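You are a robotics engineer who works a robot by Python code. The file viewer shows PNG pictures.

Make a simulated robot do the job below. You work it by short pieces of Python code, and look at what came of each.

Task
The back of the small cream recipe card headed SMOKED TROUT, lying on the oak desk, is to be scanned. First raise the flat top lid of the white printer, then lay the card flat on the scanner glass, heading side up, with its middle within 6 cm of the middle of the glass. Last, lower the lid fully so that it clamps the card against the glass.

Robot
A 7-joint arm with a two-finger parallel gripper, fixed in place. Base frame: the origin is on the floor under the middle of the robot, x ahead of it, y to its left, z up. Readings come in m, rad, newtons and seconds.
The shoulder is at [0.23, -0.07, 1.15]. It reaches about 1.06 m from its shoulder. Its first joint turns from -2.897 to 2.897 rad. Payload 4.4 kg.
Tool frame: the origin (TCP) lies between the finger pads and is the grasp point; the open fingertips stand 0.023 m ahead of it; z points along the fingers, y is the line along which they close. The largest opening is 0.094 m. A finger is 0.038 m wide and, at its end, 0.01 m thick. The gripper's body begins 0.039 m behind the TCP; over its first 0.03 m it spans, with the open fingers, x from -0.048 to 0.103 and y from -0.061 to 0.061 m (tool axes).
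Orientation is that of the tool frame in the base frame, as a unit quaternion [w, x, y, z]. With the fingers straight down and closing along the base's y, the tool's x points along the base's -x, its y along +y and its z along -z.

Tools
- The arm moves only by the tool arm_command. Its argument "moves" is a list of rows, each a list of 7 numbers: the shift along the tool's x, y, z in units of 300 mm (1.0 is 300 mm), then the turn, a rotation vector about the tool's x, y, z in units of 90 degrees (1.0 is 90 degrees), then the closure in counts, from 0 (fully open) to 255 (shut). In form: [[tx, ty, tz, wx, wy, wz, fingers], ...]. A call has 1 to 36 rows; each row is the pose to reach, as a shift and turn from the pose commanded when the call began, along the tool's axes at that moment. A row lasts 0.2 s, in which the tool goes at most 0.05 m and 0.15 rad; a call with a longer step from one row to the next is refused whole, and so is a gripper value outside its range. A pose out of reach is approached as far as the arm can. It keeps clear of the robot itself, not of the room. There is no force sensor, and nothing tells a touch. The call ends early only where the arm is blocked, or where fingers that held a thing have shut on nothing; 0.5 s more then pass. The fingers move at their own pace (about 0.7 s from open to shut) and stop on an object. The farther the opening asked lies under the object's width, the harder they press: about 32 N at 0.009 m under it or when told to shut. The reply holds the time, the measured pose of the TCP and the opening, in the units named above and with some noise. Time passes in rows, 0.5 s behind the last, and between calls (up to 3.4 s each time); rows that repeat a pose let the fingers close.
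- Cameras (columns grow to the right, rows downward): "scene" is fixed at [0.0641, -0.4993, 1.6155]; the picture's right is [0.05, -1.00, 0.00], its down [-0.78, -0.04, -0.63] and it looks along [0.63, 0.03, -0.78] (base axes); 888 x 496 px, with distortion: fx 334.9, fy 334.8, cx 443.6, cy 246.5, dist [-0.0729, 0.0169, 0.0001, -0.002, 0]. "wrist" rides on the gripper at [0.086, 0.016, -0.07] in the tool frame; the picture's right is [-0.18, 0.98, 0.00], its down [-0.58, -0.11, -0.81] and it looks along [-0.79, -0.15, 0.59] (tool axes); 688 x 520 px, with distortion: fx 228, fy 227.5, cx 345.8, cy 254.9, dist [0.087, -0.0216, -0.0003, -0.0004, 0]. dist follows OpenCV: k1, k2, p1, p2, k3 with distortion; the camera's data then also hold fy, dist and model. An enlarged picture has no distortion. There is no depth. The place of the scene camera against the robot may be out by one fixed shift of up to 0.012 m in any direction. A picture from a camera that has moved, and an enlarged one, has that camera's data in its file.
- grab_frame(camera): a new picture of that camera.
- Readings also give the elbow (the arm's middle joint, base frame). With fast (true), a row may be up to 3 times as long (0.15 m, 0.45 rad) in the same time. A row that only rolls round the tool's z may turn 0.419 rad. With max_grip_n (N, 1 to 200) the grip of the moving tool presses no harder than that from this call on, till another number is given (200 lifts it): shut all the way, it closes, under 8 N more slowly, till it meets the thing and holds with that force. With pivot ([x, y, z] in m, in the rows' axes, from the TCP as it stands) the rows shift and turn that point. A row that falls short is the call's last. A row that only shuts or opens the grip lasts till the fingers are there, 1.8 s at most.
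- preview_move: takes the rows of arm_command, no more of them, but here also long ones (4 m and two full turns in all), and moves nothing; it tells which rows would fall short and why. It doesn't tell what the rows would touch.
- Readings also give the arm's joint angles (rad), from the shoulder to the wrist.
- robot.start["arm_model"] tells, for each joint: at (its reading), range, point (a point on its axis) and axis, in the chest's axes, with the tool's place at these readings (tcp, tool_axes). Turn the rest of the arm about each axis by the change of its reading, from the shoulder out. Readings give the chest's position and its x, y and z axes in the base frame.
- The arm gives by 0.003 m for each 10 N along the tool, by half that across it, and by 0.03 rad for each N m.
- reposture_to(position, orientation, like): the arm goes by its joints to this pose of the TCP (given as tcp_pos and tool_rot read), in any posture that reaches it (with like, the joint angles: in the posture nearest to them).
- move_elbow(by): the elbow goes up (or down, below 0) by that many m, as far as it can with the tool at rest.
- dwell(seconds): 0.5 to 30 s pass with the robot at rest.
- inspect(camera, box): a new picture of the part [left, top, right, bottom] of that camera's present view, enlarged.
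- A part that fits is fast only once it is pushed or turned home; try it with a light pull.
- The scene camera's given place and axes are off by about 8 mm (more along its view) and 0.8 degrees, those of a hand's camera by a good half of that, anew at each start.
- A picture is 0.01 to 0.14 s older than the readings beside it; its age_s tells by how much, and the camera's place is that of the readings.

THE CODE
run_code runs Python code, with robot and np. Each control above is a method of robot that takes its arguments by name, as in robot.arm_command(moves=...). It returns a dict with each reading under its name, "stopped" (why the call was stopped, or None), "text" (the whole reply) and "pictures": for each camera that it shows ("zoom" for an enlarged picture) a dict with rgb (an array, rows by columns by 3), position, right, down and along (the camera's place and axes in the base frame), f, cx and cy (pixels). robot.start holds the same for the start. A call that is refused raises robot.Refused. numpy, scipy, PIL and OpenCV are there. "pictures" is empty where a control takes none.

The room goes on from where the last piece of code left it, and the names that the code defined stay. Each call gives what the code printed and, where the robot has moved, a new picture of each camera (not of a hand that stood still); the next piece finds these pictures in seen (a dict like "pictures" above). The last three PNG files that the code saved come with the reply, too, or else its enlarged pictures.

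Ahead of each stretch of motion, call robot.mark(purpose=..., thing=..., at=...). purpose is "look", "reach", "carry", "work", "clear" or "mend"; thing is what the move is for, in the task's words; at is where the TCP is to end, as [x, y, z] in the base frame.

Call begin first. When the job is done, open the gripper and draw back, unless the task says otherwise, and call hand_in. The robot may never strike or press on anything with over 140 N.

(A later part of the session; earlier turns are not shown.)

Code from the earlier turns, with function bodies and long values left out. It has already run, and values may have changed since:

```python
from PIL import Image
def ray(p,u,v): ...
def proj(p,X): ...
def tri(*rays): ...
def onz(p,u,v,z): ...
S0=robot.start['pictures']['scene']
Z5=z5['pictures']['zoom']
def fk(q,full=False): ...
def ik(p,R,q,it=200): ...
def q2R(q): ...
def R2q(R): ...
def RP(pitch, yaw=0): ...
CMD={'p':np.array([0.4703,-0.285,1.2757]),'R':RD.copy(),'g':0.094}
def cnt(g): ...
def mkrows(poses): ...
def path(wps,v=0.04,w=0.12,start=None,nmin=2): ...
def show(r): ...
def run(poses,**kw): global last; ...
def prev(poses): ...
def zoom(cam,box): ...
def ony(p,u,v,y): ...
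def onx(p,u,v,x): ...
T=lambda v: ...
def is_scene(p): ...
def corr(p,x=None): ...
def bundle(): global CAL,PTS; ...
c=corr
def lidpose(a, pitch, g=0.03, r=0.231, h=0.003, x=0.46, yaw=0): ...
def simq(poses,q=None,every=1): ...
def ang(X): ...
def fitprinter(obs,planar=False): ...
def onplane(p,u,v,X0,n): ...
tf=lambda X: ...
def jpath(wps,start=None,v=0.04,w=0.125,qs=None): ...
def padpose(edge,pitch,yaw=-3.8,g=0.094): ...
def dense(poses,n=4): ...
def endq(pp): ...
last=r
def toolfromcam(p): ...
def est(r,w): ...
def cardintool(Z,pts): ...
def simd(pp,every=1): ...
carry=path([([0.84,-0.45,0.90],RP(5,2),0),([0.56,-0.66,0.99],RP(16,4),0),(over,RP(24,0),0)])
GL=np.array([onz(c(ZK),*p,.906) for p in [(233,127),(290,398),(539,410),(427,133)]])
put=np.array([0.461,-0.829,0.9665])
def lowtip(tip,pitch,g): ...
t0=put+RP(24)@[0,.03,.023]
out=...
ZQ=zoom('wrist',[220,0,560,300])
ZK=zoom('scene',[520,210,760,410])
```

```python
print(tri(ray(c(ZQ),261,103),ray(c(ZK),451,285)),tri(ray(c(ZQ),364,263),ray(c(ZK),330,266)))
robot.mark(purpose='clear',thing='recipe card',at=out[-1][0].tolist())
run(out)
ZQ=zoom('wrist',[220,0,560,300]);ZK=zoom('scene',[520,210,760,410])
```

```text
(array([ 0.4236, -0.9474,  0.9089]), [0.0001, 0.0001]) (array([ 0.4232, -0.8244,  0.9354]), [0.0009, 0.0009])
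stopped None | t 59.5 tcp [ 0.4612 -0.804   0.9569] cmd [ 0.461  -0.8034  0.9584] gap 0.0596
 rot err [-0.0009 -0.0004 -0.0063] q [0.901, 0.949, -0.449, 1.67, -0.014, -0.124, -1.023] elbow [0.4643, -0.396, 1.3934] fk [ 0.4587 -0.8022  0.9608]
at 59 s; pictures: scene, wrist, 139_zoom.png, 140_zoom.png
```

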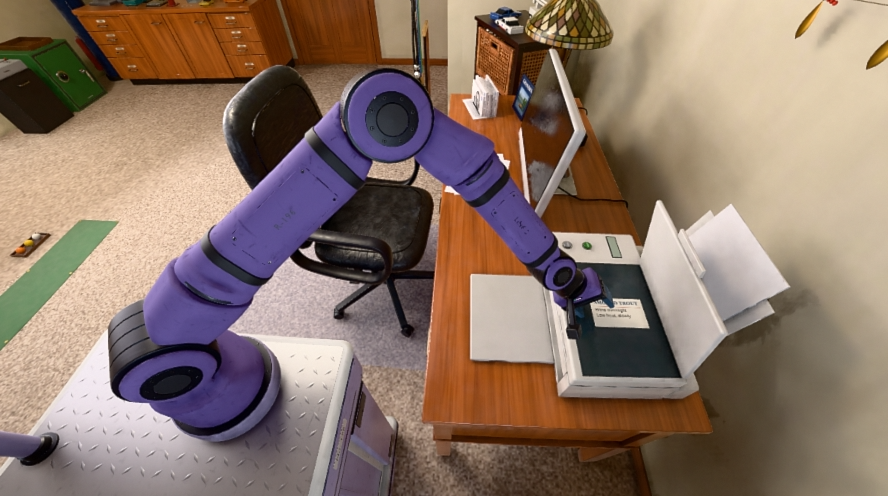

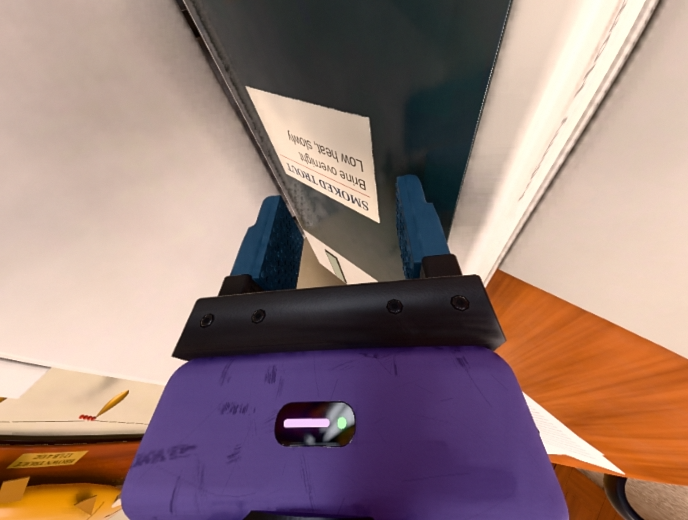

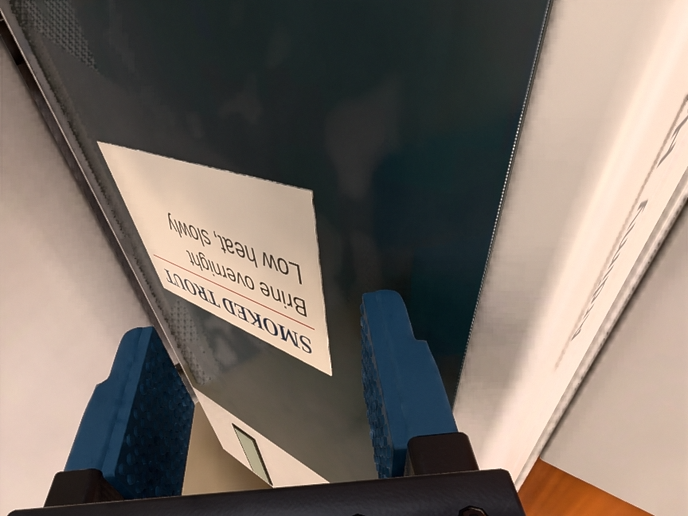

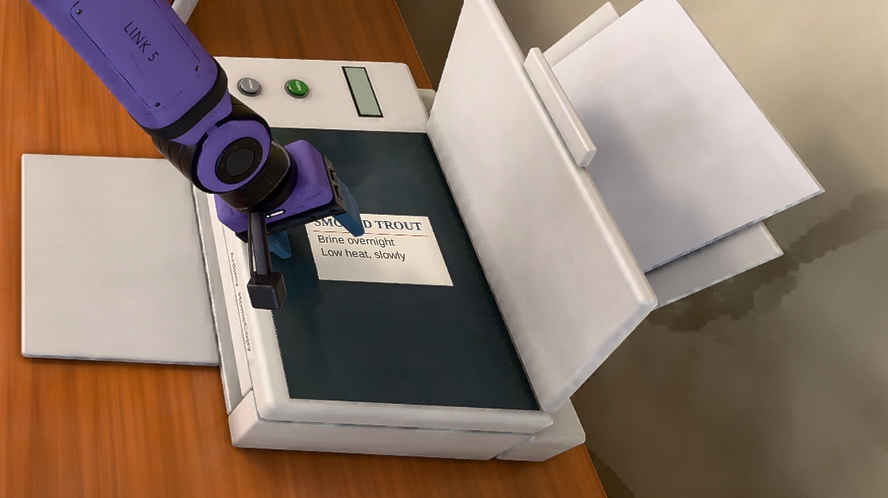

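```python
k=np.array([onz(c(ZQ),*p,.908) for p in [(97,142),(312,191),(332,376),(163,288)]]);print(k,k.mean(0))
k2=np.array([onz(c(ZK),*p,.906) for p in [(319,280),(428,216)]]);print('card mid',k2.mean(0),'glass mid',GL.mean(0))
CMD['p']=CMD['p']+[-0.0003,0,-0.0013]
HY,HZ=-0.986,0.914
tt=onx(c(ZK),597,150,0.409);print('tab tip',tt,ang(tt))
def lp(a,g=0.018,r=0.230,h=0.0): return lidpose(a,max(0,a*0.76),g=g,r=r,h=h,x=0.459)
fin=lp(75,h=-0.001);print(fin[0])
up=path([([0.46,-0.825,1.09],RP(50),0.07),([0.459,-0.875,1.172],RP(55),0.075),(fin[0]+[0,0.006,0.008],fin[1],0.07)],v=0.035)
simd(up)
for p,R,g in up:print('upper tip',p+R@[0,-g/2,.023],ang(p+R@[0,-g/2,.023]),ang(p+R@[0,-g/2-.01,.023]))
```

```text
[[ 0.4251 -0.9496  0.908 ]
 [ 0.4242 -0.8231  0.908 ]
 [ 0.4993 -0.8229  0.908 ]
 [ 0.5007 -0.9508  0.908 ]] [ 0.4623 -0.8866  0.908 ]
card mid [ 0.4626 -0.8877  0.906 ] glass mid [ 0.4585 -0.8783  0.906 ]
tab tip [ 0.409  -0.9274  1.1557] (np.float64(0.2487), np.float64(76.36))
[ 0.459  -0.9205  1.1601]
0 [ 0.461 -0.804  0.969] [ 0.9   0.94 -0.44  1.66 -0.02 -0.1  -1.03] elbow [ 0.46 -0.39  1.4 ] wrist [ 0.461 -0.681  1.096] card end [ 0.461 -0.895  0.873]
1 [ 0.461 -0.805  0.991] [ 0.91  0.9  -0.44  1.66 -0.04 -0.06 -1.04] elbow [ 0.45 -0.39  1.41] wrist [ 0.461 -0.684  1.12 ] card end [ 0.461 -0.896  0.895]
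2 [ 0.46  -0.81   1.026] [ 0.93  0.84 -0.41  1.64 -0.05  0.02 -1.05] elbow [ 0.44 -0.38  1.43] wrist [ 0.46  -0.69   1.156] card end [ 0.46  -0.899  0.928]
3 [ 0.46  -0.817  1.059] [ 0.96  0.8  -0.38  1.61 -0.07  0.1  -1.08] elbow [ 0.42 -0.38  1.45] wrist [ 0.46  -0.7    1.192] card end [ 0.46  -0.904  0.96 ]
4 [ 0.46  -0.826  1.092] [ 1.    0.76 -0.34  1.56 -0.08  0.2  -1.1 ] elbow [ 0.41 -0.37  1.46] wrist [ 0.46  -0.712  1.228] card end [ 0.46  -0.91   0.991]
5 [ 0.46  -0.837  1.125] [ 1.04  0.74 -0.31  1.49 -0.08  0.3  -1.13] elbow [ 0.39 -0.37  1.47] wrist [ 0.46  -0.727  1.264] card end [ 0.46  -0.919  1.022]
6 [ 0.459 -0.852  1.156] [ 1.08  0.73 -0.27  1.39 -0.07  0.42 -1.17] elbow [ 0.38 -0.38  1.47] wrist [ 0.459 -0.746  1.297] card end [ 0.459 -0.932  1.05 ]
7 [ 0.459 -0.88   1.172] [ 1.13  0.78 -0.22  1.24 -0.05  0.55 -1.21] elbow [ 0.37 -0.4   1.45] wrist [ 0.459 -0.78   1.318] card end [ 0.459 -0.955  1.063]
8 [ 0.459 -0.903  1.17 ] [ 1.16  0.84 -0.2   1.13 -0.04  0.62 -1.24] elbow [ 0.37 -0.42  1.43] wrist [ 0.459 -0.806  1.318] card end [ 0.459 -0.976  1.06 ]
9 [ 0.459 -0.915  1.168] [ 1.18  0.87 -0.19  1.07 -0.03  0.66 -1.25] elbow [ 0.37 -0.43  1.42] wrist [ 0.459 -0.818  1.317] card end [ 0.459 -0.986  1.057]
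upper tip [ 0.4607 -0.8415  0.973 ] (np.float64(0.1561), np.float64(22.23)) (np.float64(0.1523), np.float64(25.67))
upper tip [ 0.4606 -0.8437  0.9962] (np.float64(0.1643), np.float64(30.03)) (np.float64(0.1618), np.float64(33.42))
upper tip [ 0.4604 -0.8495  1.0306] (np.float64(0.1795), np.float64(40.49)) (np.float64(0.1785), np.float64(43.68))
upper tip [ 0.4602 -0.8576  1.0642] (np.float64(0.1976), np.float64(49.49)) (np.float64(0.198), np.float64(52.38))
upper tip [ 0.46   -0.8674  1.0973] (np.float64(0.2183), np.float64(57.08)) (np.float64(0.2198), np.float64(59.67))
upper tip [ 0.4596 -0.8793  1.1294] (np.float64(0.2404), np.float64(63.66)) (np.float64(0.2427), np.float64(65.97))
upper tip [ 0.4592 -0.8959  1.1593] (np.float64(0.2614), np.float64(69.83)) (np.float64(0.2644), np.float64(71.9))
upper tip [ 0.459  -0.9243  1.1743] (np.float64(0.2675), np.float64(76.66)) (np.float64(0.2713), np.float64(78.63))
upper tip [ 0.459  -0.9459  1.171 ] (np.float64(0.2601), np.float64(81.13)) (np.float64(0.2644), np.float64(83.1))
upper tip [ 0.459  -0.9564  1.1679] (np.float64(0.2556), np.float64(83.35)) (np.float64(0.2602), np.float64(85.32))
at 59 s; pictures: none, as the robot has not moved
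```

```python
robot.mark(purpose='reach',thing='top lid of the white printer',at=fin[0].tolist())
up=path([([0.46,-0.825,1.09],RP(50),0.064),([0.459,-0.878,1.173],RP(55),0.064),(fin[0]+[0,0.002,0.003],fin[1],0.044)],v=0.035)
for p,R,g in up[-5:]:print(ang(p+R@[0,-g/2,.023]),ang(p+R@[0,g/2,.023]))
run(up)
ZL=zoom('wrist',[230,70,450,290])
```

```text
(np.float64(0.2481), np.float64(65.41)) (np.float64(0.2416), np.float64(50.47))
(np.float64(0.2647), np.float64(71.04)) (np.float64(0.2531), np.float64(57.08))
(np.float64(0.2632), np.float64(77.07)) (np.float64(0.2475), np.float64(63.8))
(np.float64(0.2515), np.float64(80.02)) (np.float64(0.2362), np.float64(68.9))
(np.float64(0.2445), np.float64(81.42)) (np.float64(0.2299), np.float64(71.38))
stopped None | t 62.2 tcp [ 0.4596 -0.9177  1.1625] cmd [ 0.459  -0.9185  1.1631] gap 0.0436
 rot err [ 0.0065  0.0033 -0.0031] q [1.182, 0.876, -0.195, 1.059, -0.026, 0.667, -1.246] elbow [0.3655, -0.4273, 1.4199] fk [ 0.4572 -0.9172  1.1658]
at 62 s; pictures: scene, wrist, 143_zoom.png
```

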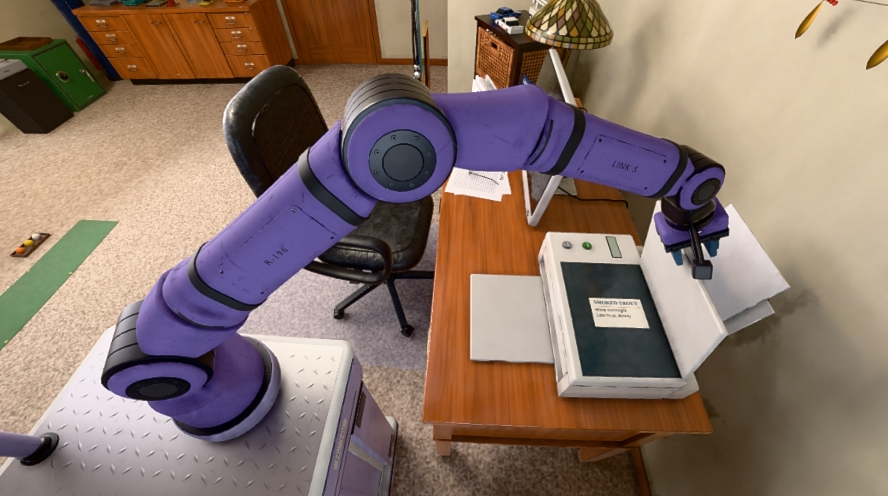

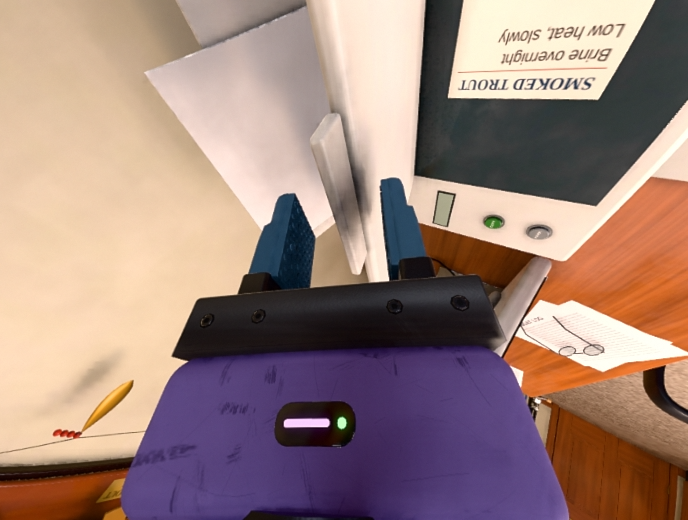

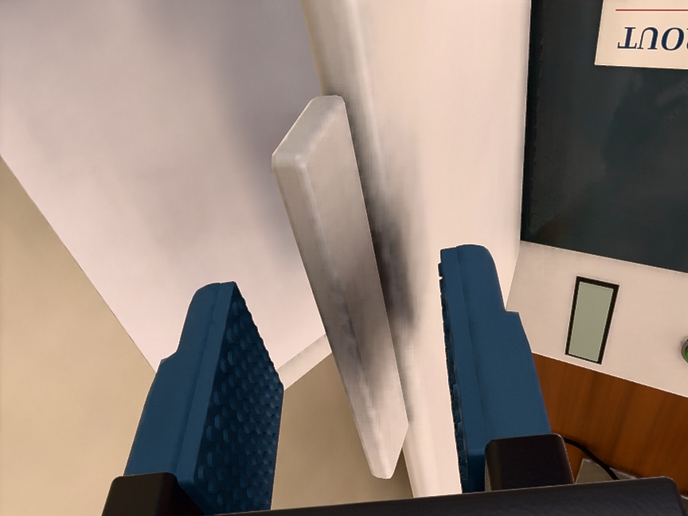

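```python
tq=onx(c(ZL),271,160,0.409);print(tq,ang(tq),CMD['R'].T@(tq-CMD['p']))
assert abs(ang(tq)[0]-0.247)<0.004
robot.mark(purpose='work',thing='top lid of the white printer',at=[0.459,-0.724,0.913])
dn=[(fin[0]+[0,0.0005,0.001],fin[1],0.03),(fin[0],fin[1],0.018)]+[lp(a) for a in (74,72,69,65,60,55,50,45,42,40)]
run(dn)
ZL=zoom('wrist',[230,70,450,290]);ZK=zoom('scene',[520,210,760,410])
```

```text
[ 0.409  -0.9288  1.1553] (np.float64(0.248), np.float64(76.67)) [ 0.05   -0.0044  0.0121]
stopped None | t 65.0 tcp [ 0.4588 -0.7948  1.0807] cmd [ 0.459  -0.7945  1.0812] gap 0.0178
 rot err [-0.0008  0.0027  0.0007] q [0.674, 0.846, -0.735, 1.796, 0.028, -0.293, -0.972] elbow [0.5005, -0.3245, 1.4342] fk [ 0.4566 -0.794   1.0842]
at 65 s; pictures: scene, wrist, 146_zoom.png, 147_zoom.png
```

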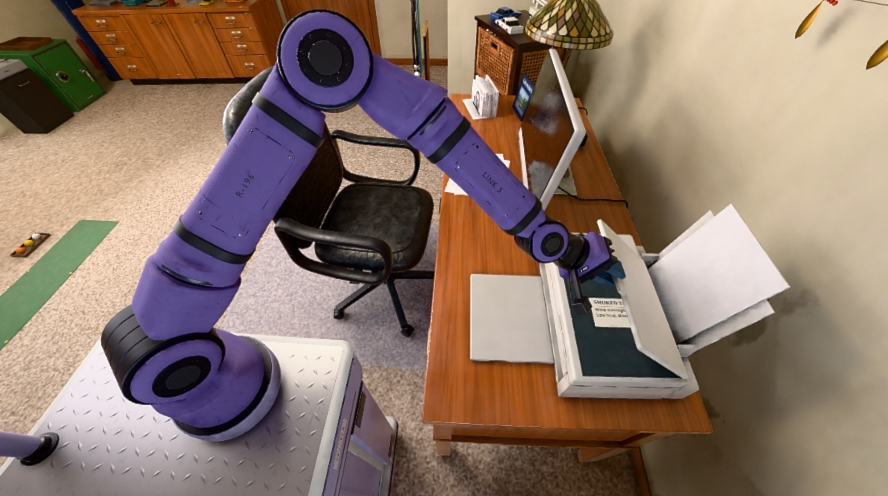

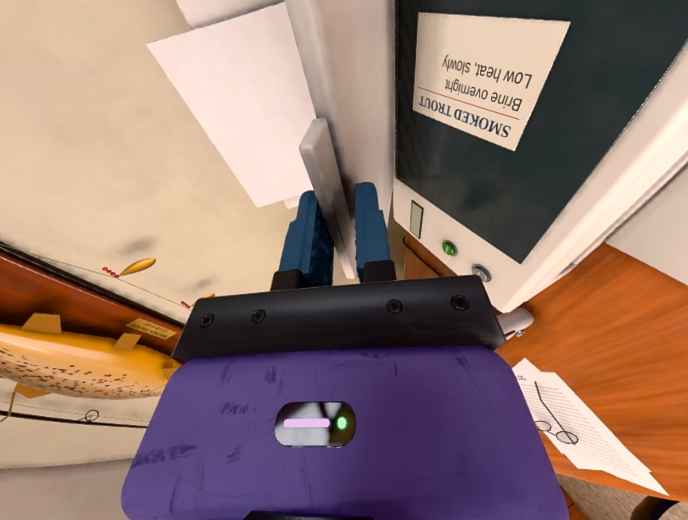

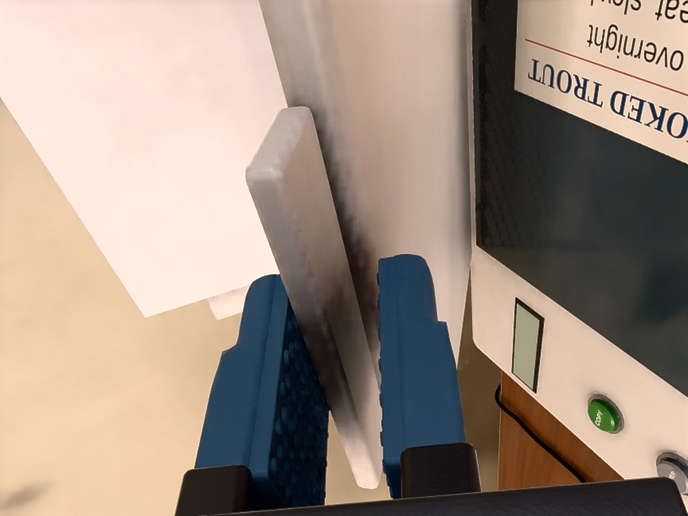

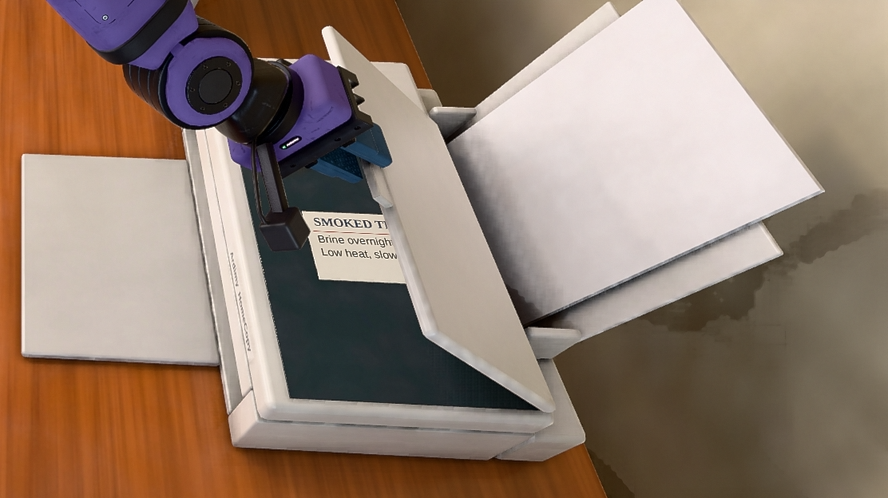

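```python
tq=onx(c(ZL),246,172,0.409);print(tq,ang(tq),CMD['R'].T@(tq-CMD['p']))
dn=[lp(a,r=r_) for a,r_ in ((38,.23),(34,.231),(29,.232),(24,.233),(19,.2345),(14,.236),(9.5,.2375),(5.5,.2385),(2.5,.2385),(0,.2385),(-1.6,.2385),(-2.6,.2385))]
print(dn[-1][0]);simd(dn,4)
robot.mark(purpose='work',thing='top lid of the white printer',at=dn[-1][0].tolist())
run(dn)
ZL=zoom('wrist',[230,70,450,290]);ZK=zoom('scene',[520,210,760,410]);Z5b=zoom('scene',[560,335,710,415])
est(last,ZL)
```

```text
[ 0.409  -0.8038  1.0838] (np.float64(0.2491), np.float64(42.97)) [ 0.05   -0.0069  0.0067]
[ 0.459  -0.7247  0.9122]
0 [ 0.459 -0.789  1.075] [ 0.65  0.87 -0.76  1.82  0.06 -0.34 -0.97] elbow [ 0.51 -0.32  1.43] wrist [ 0.459 -0.634  1.16 ] card end [ 0.459 -0.905  1.011]
4 [ 0.459 -0.744  1.005] [ 0.5   1.1  -0.85  1.96  0.36 -0.74 -0.95] elbow [ 0.59 -0.3   1.34] wrist [ 0.459 -0.573  1.049] card end [ 0.459 -0.872  0.972]
8 [ 0.459 -0.725  0.934] [ 0.46  1.34 -0.83  1.93  0.65 -0.99 -0.95] elbow [ 0.63 -0.3   1.23] wrist [ 0.459 -0.548  0.94 ] card end [ 0.459 -0.857  0.93 ]
11 [ 0.459 -0.725  0.912] [ 0.46  1.4  -0.81  1.9   0.71 -1.02 -0.95] elbow [ 0.63 -0.31  1.2 ] wrist [ 0.459 -0.548  0.912] card end [ 0.459 -0.857  0.912]
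stopped None | t 67.8 tcp [ 0.4576 -0.725   0.913 ] cmd [ 0.459  -0.7247  0.9122] gap 0.0185
 rot err [-0.      0.0014  0.0014] q [0.466, 1.389, -0.813, 1.911, 0.705, -1.028, -0.953] elbow [0.631, -0.3036, 1.2043] fk [ 0.457  -0.7235  0.9162]
read [-0.0014 -0.0003  0.0008] [-0.      0.0014  0.0014]
cam [-0.0005 -0.0007  0.0017] [-0.0018  0.0026  0.002 ]
fk [-0.001   0.0002  0.0012] [-0.0002  0.0007  0.0002]
at 68 s; pictures: scene, wrist, 150_zoom.png, 151_zoom.png, 152_zoom.png
```

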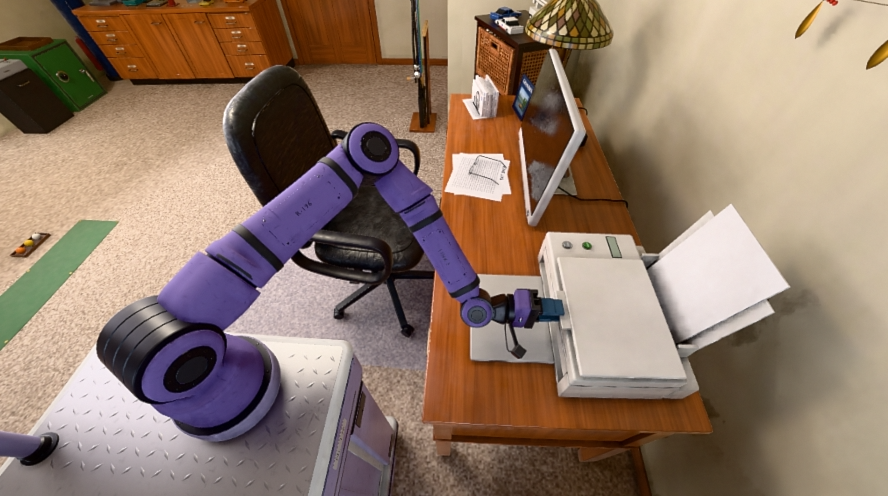

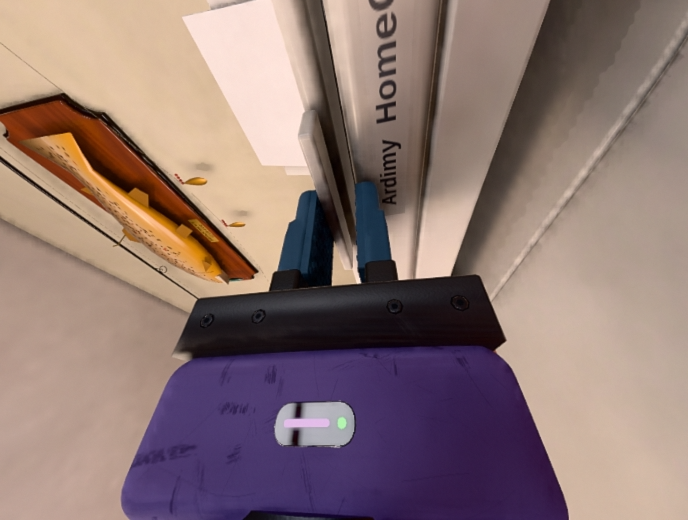

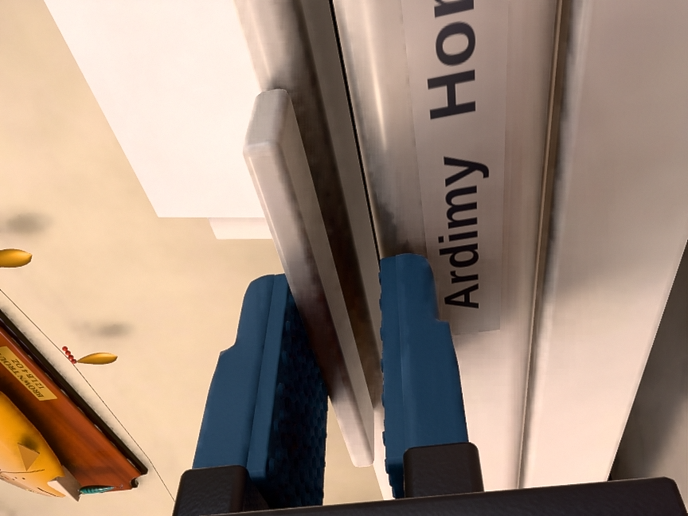

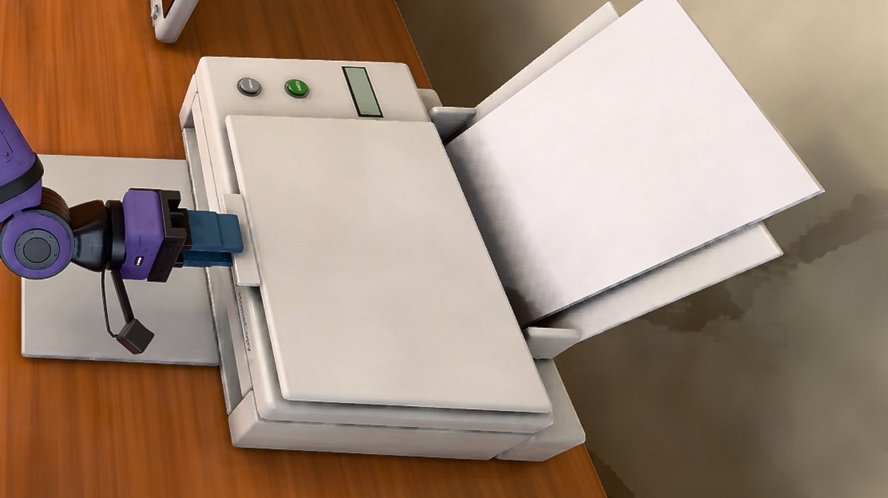

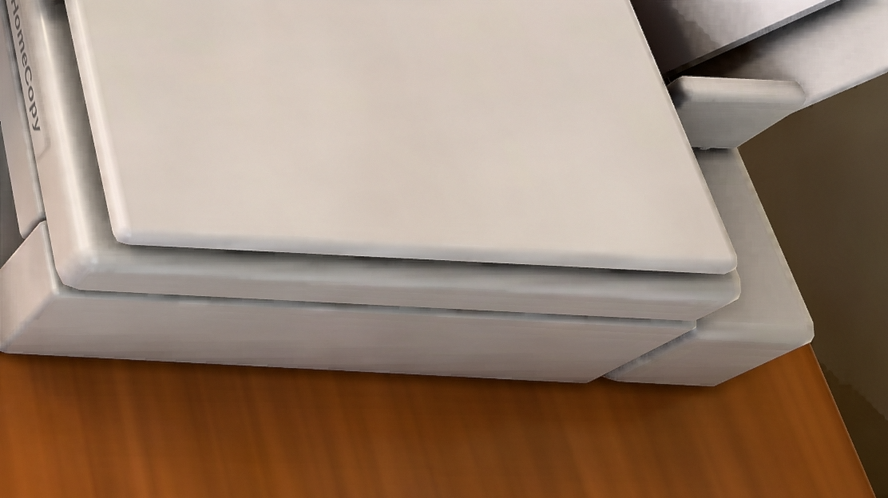

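```python
back=np.array([0.459,-0.61,0.955])
robot.mark(purpose='clear',thing='top lid of the white printer',at=back.tolist())
pp=path([([0.459,-0.70,0.915],RP(0),0.05),(back,RP(3),0.094)],v=0.03)
run(pp)
ZK=zoom('scene',[520,210,760,410]);Z5b=zoom('scene',[560,335,710,415])
Sx=robot.grab_frame(camera='scene')['pictures']['scene']
d=np.abs(Sx['rgb'].astype(int)-S0['rgb'].astype(int)).max(2)
Image.fromarray(np.clip(d*3,0,255).astype(np.uint8)).save('diff.png')
Image.fromarray(np.vstack([Z5['rgb'],Z5b['rgb']])).save('lid.png')
```

```text
stopped None | t 69.7 tcp [ 0.4587 -0.6091  0.9558] cmd [ 0.459 -0.61   0.955] gap 0.0937
 rot err [-0.0015  0.0015 -0.0042] q [0.295, 1.244, -0.789, 2.229, 0.703, -1.094, -0.909] elbow [0.6534, -0.2281, 1.2719] fk [ 0.4565 -0.6084  0.9578]
at 70 s; pictures: scene, wrist, diff.png, lid.png
```

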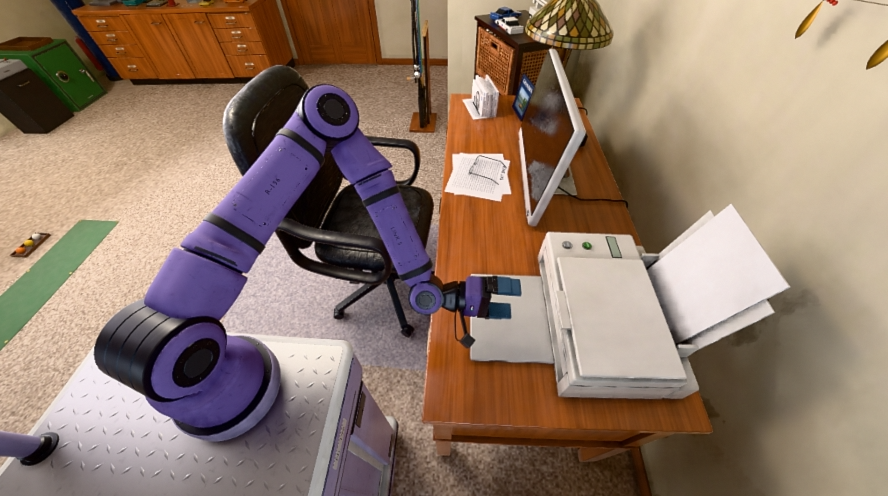

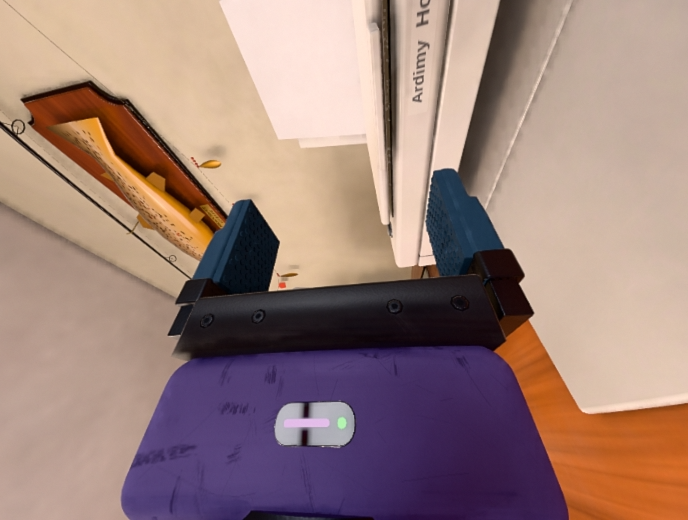

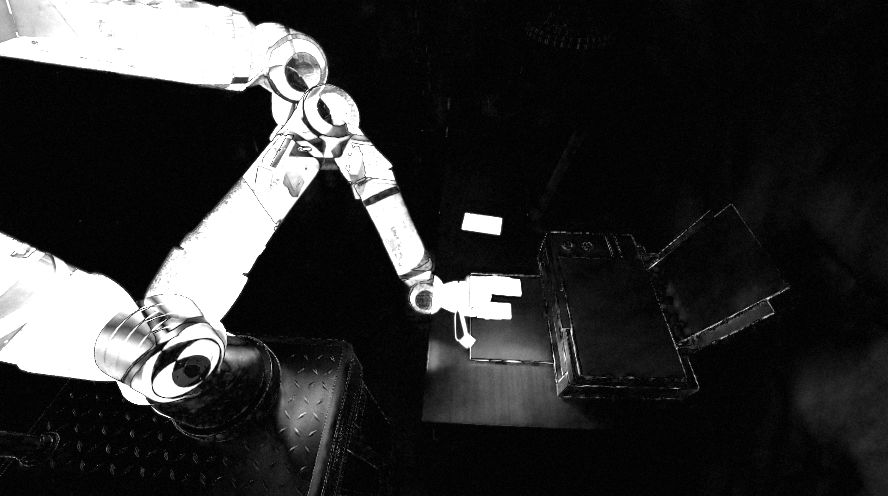

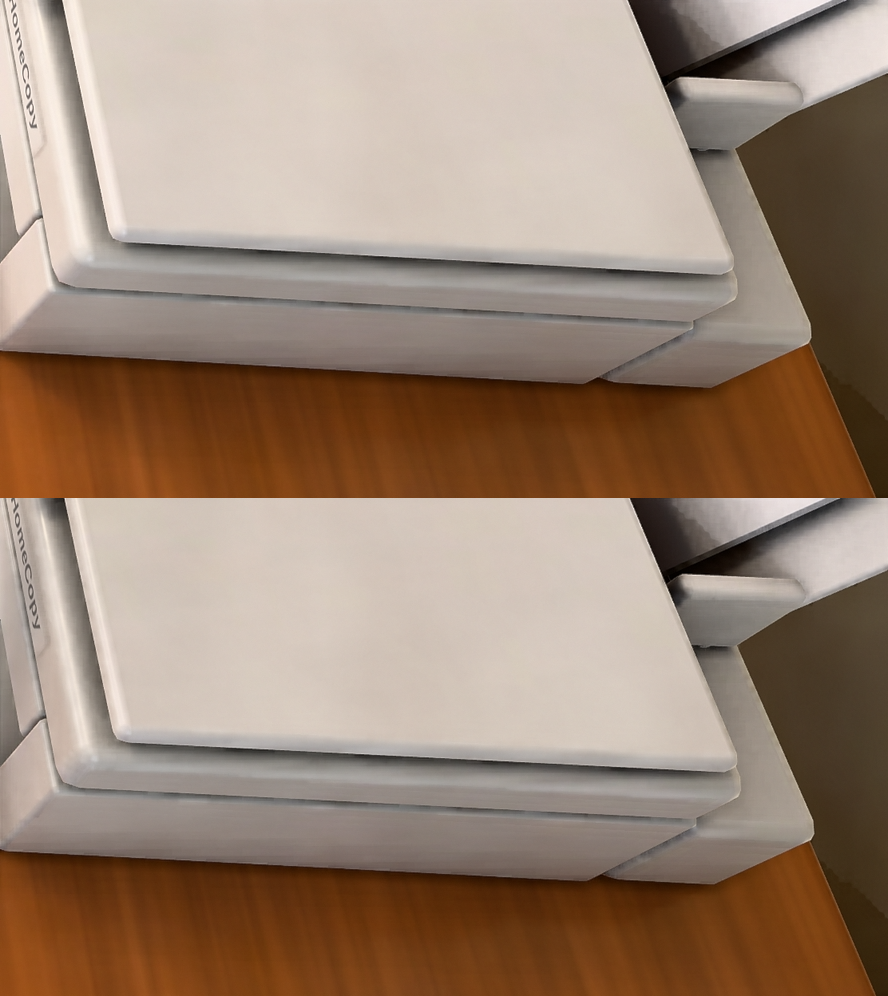

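Request:
hand_in()

```text
Handed in.
```

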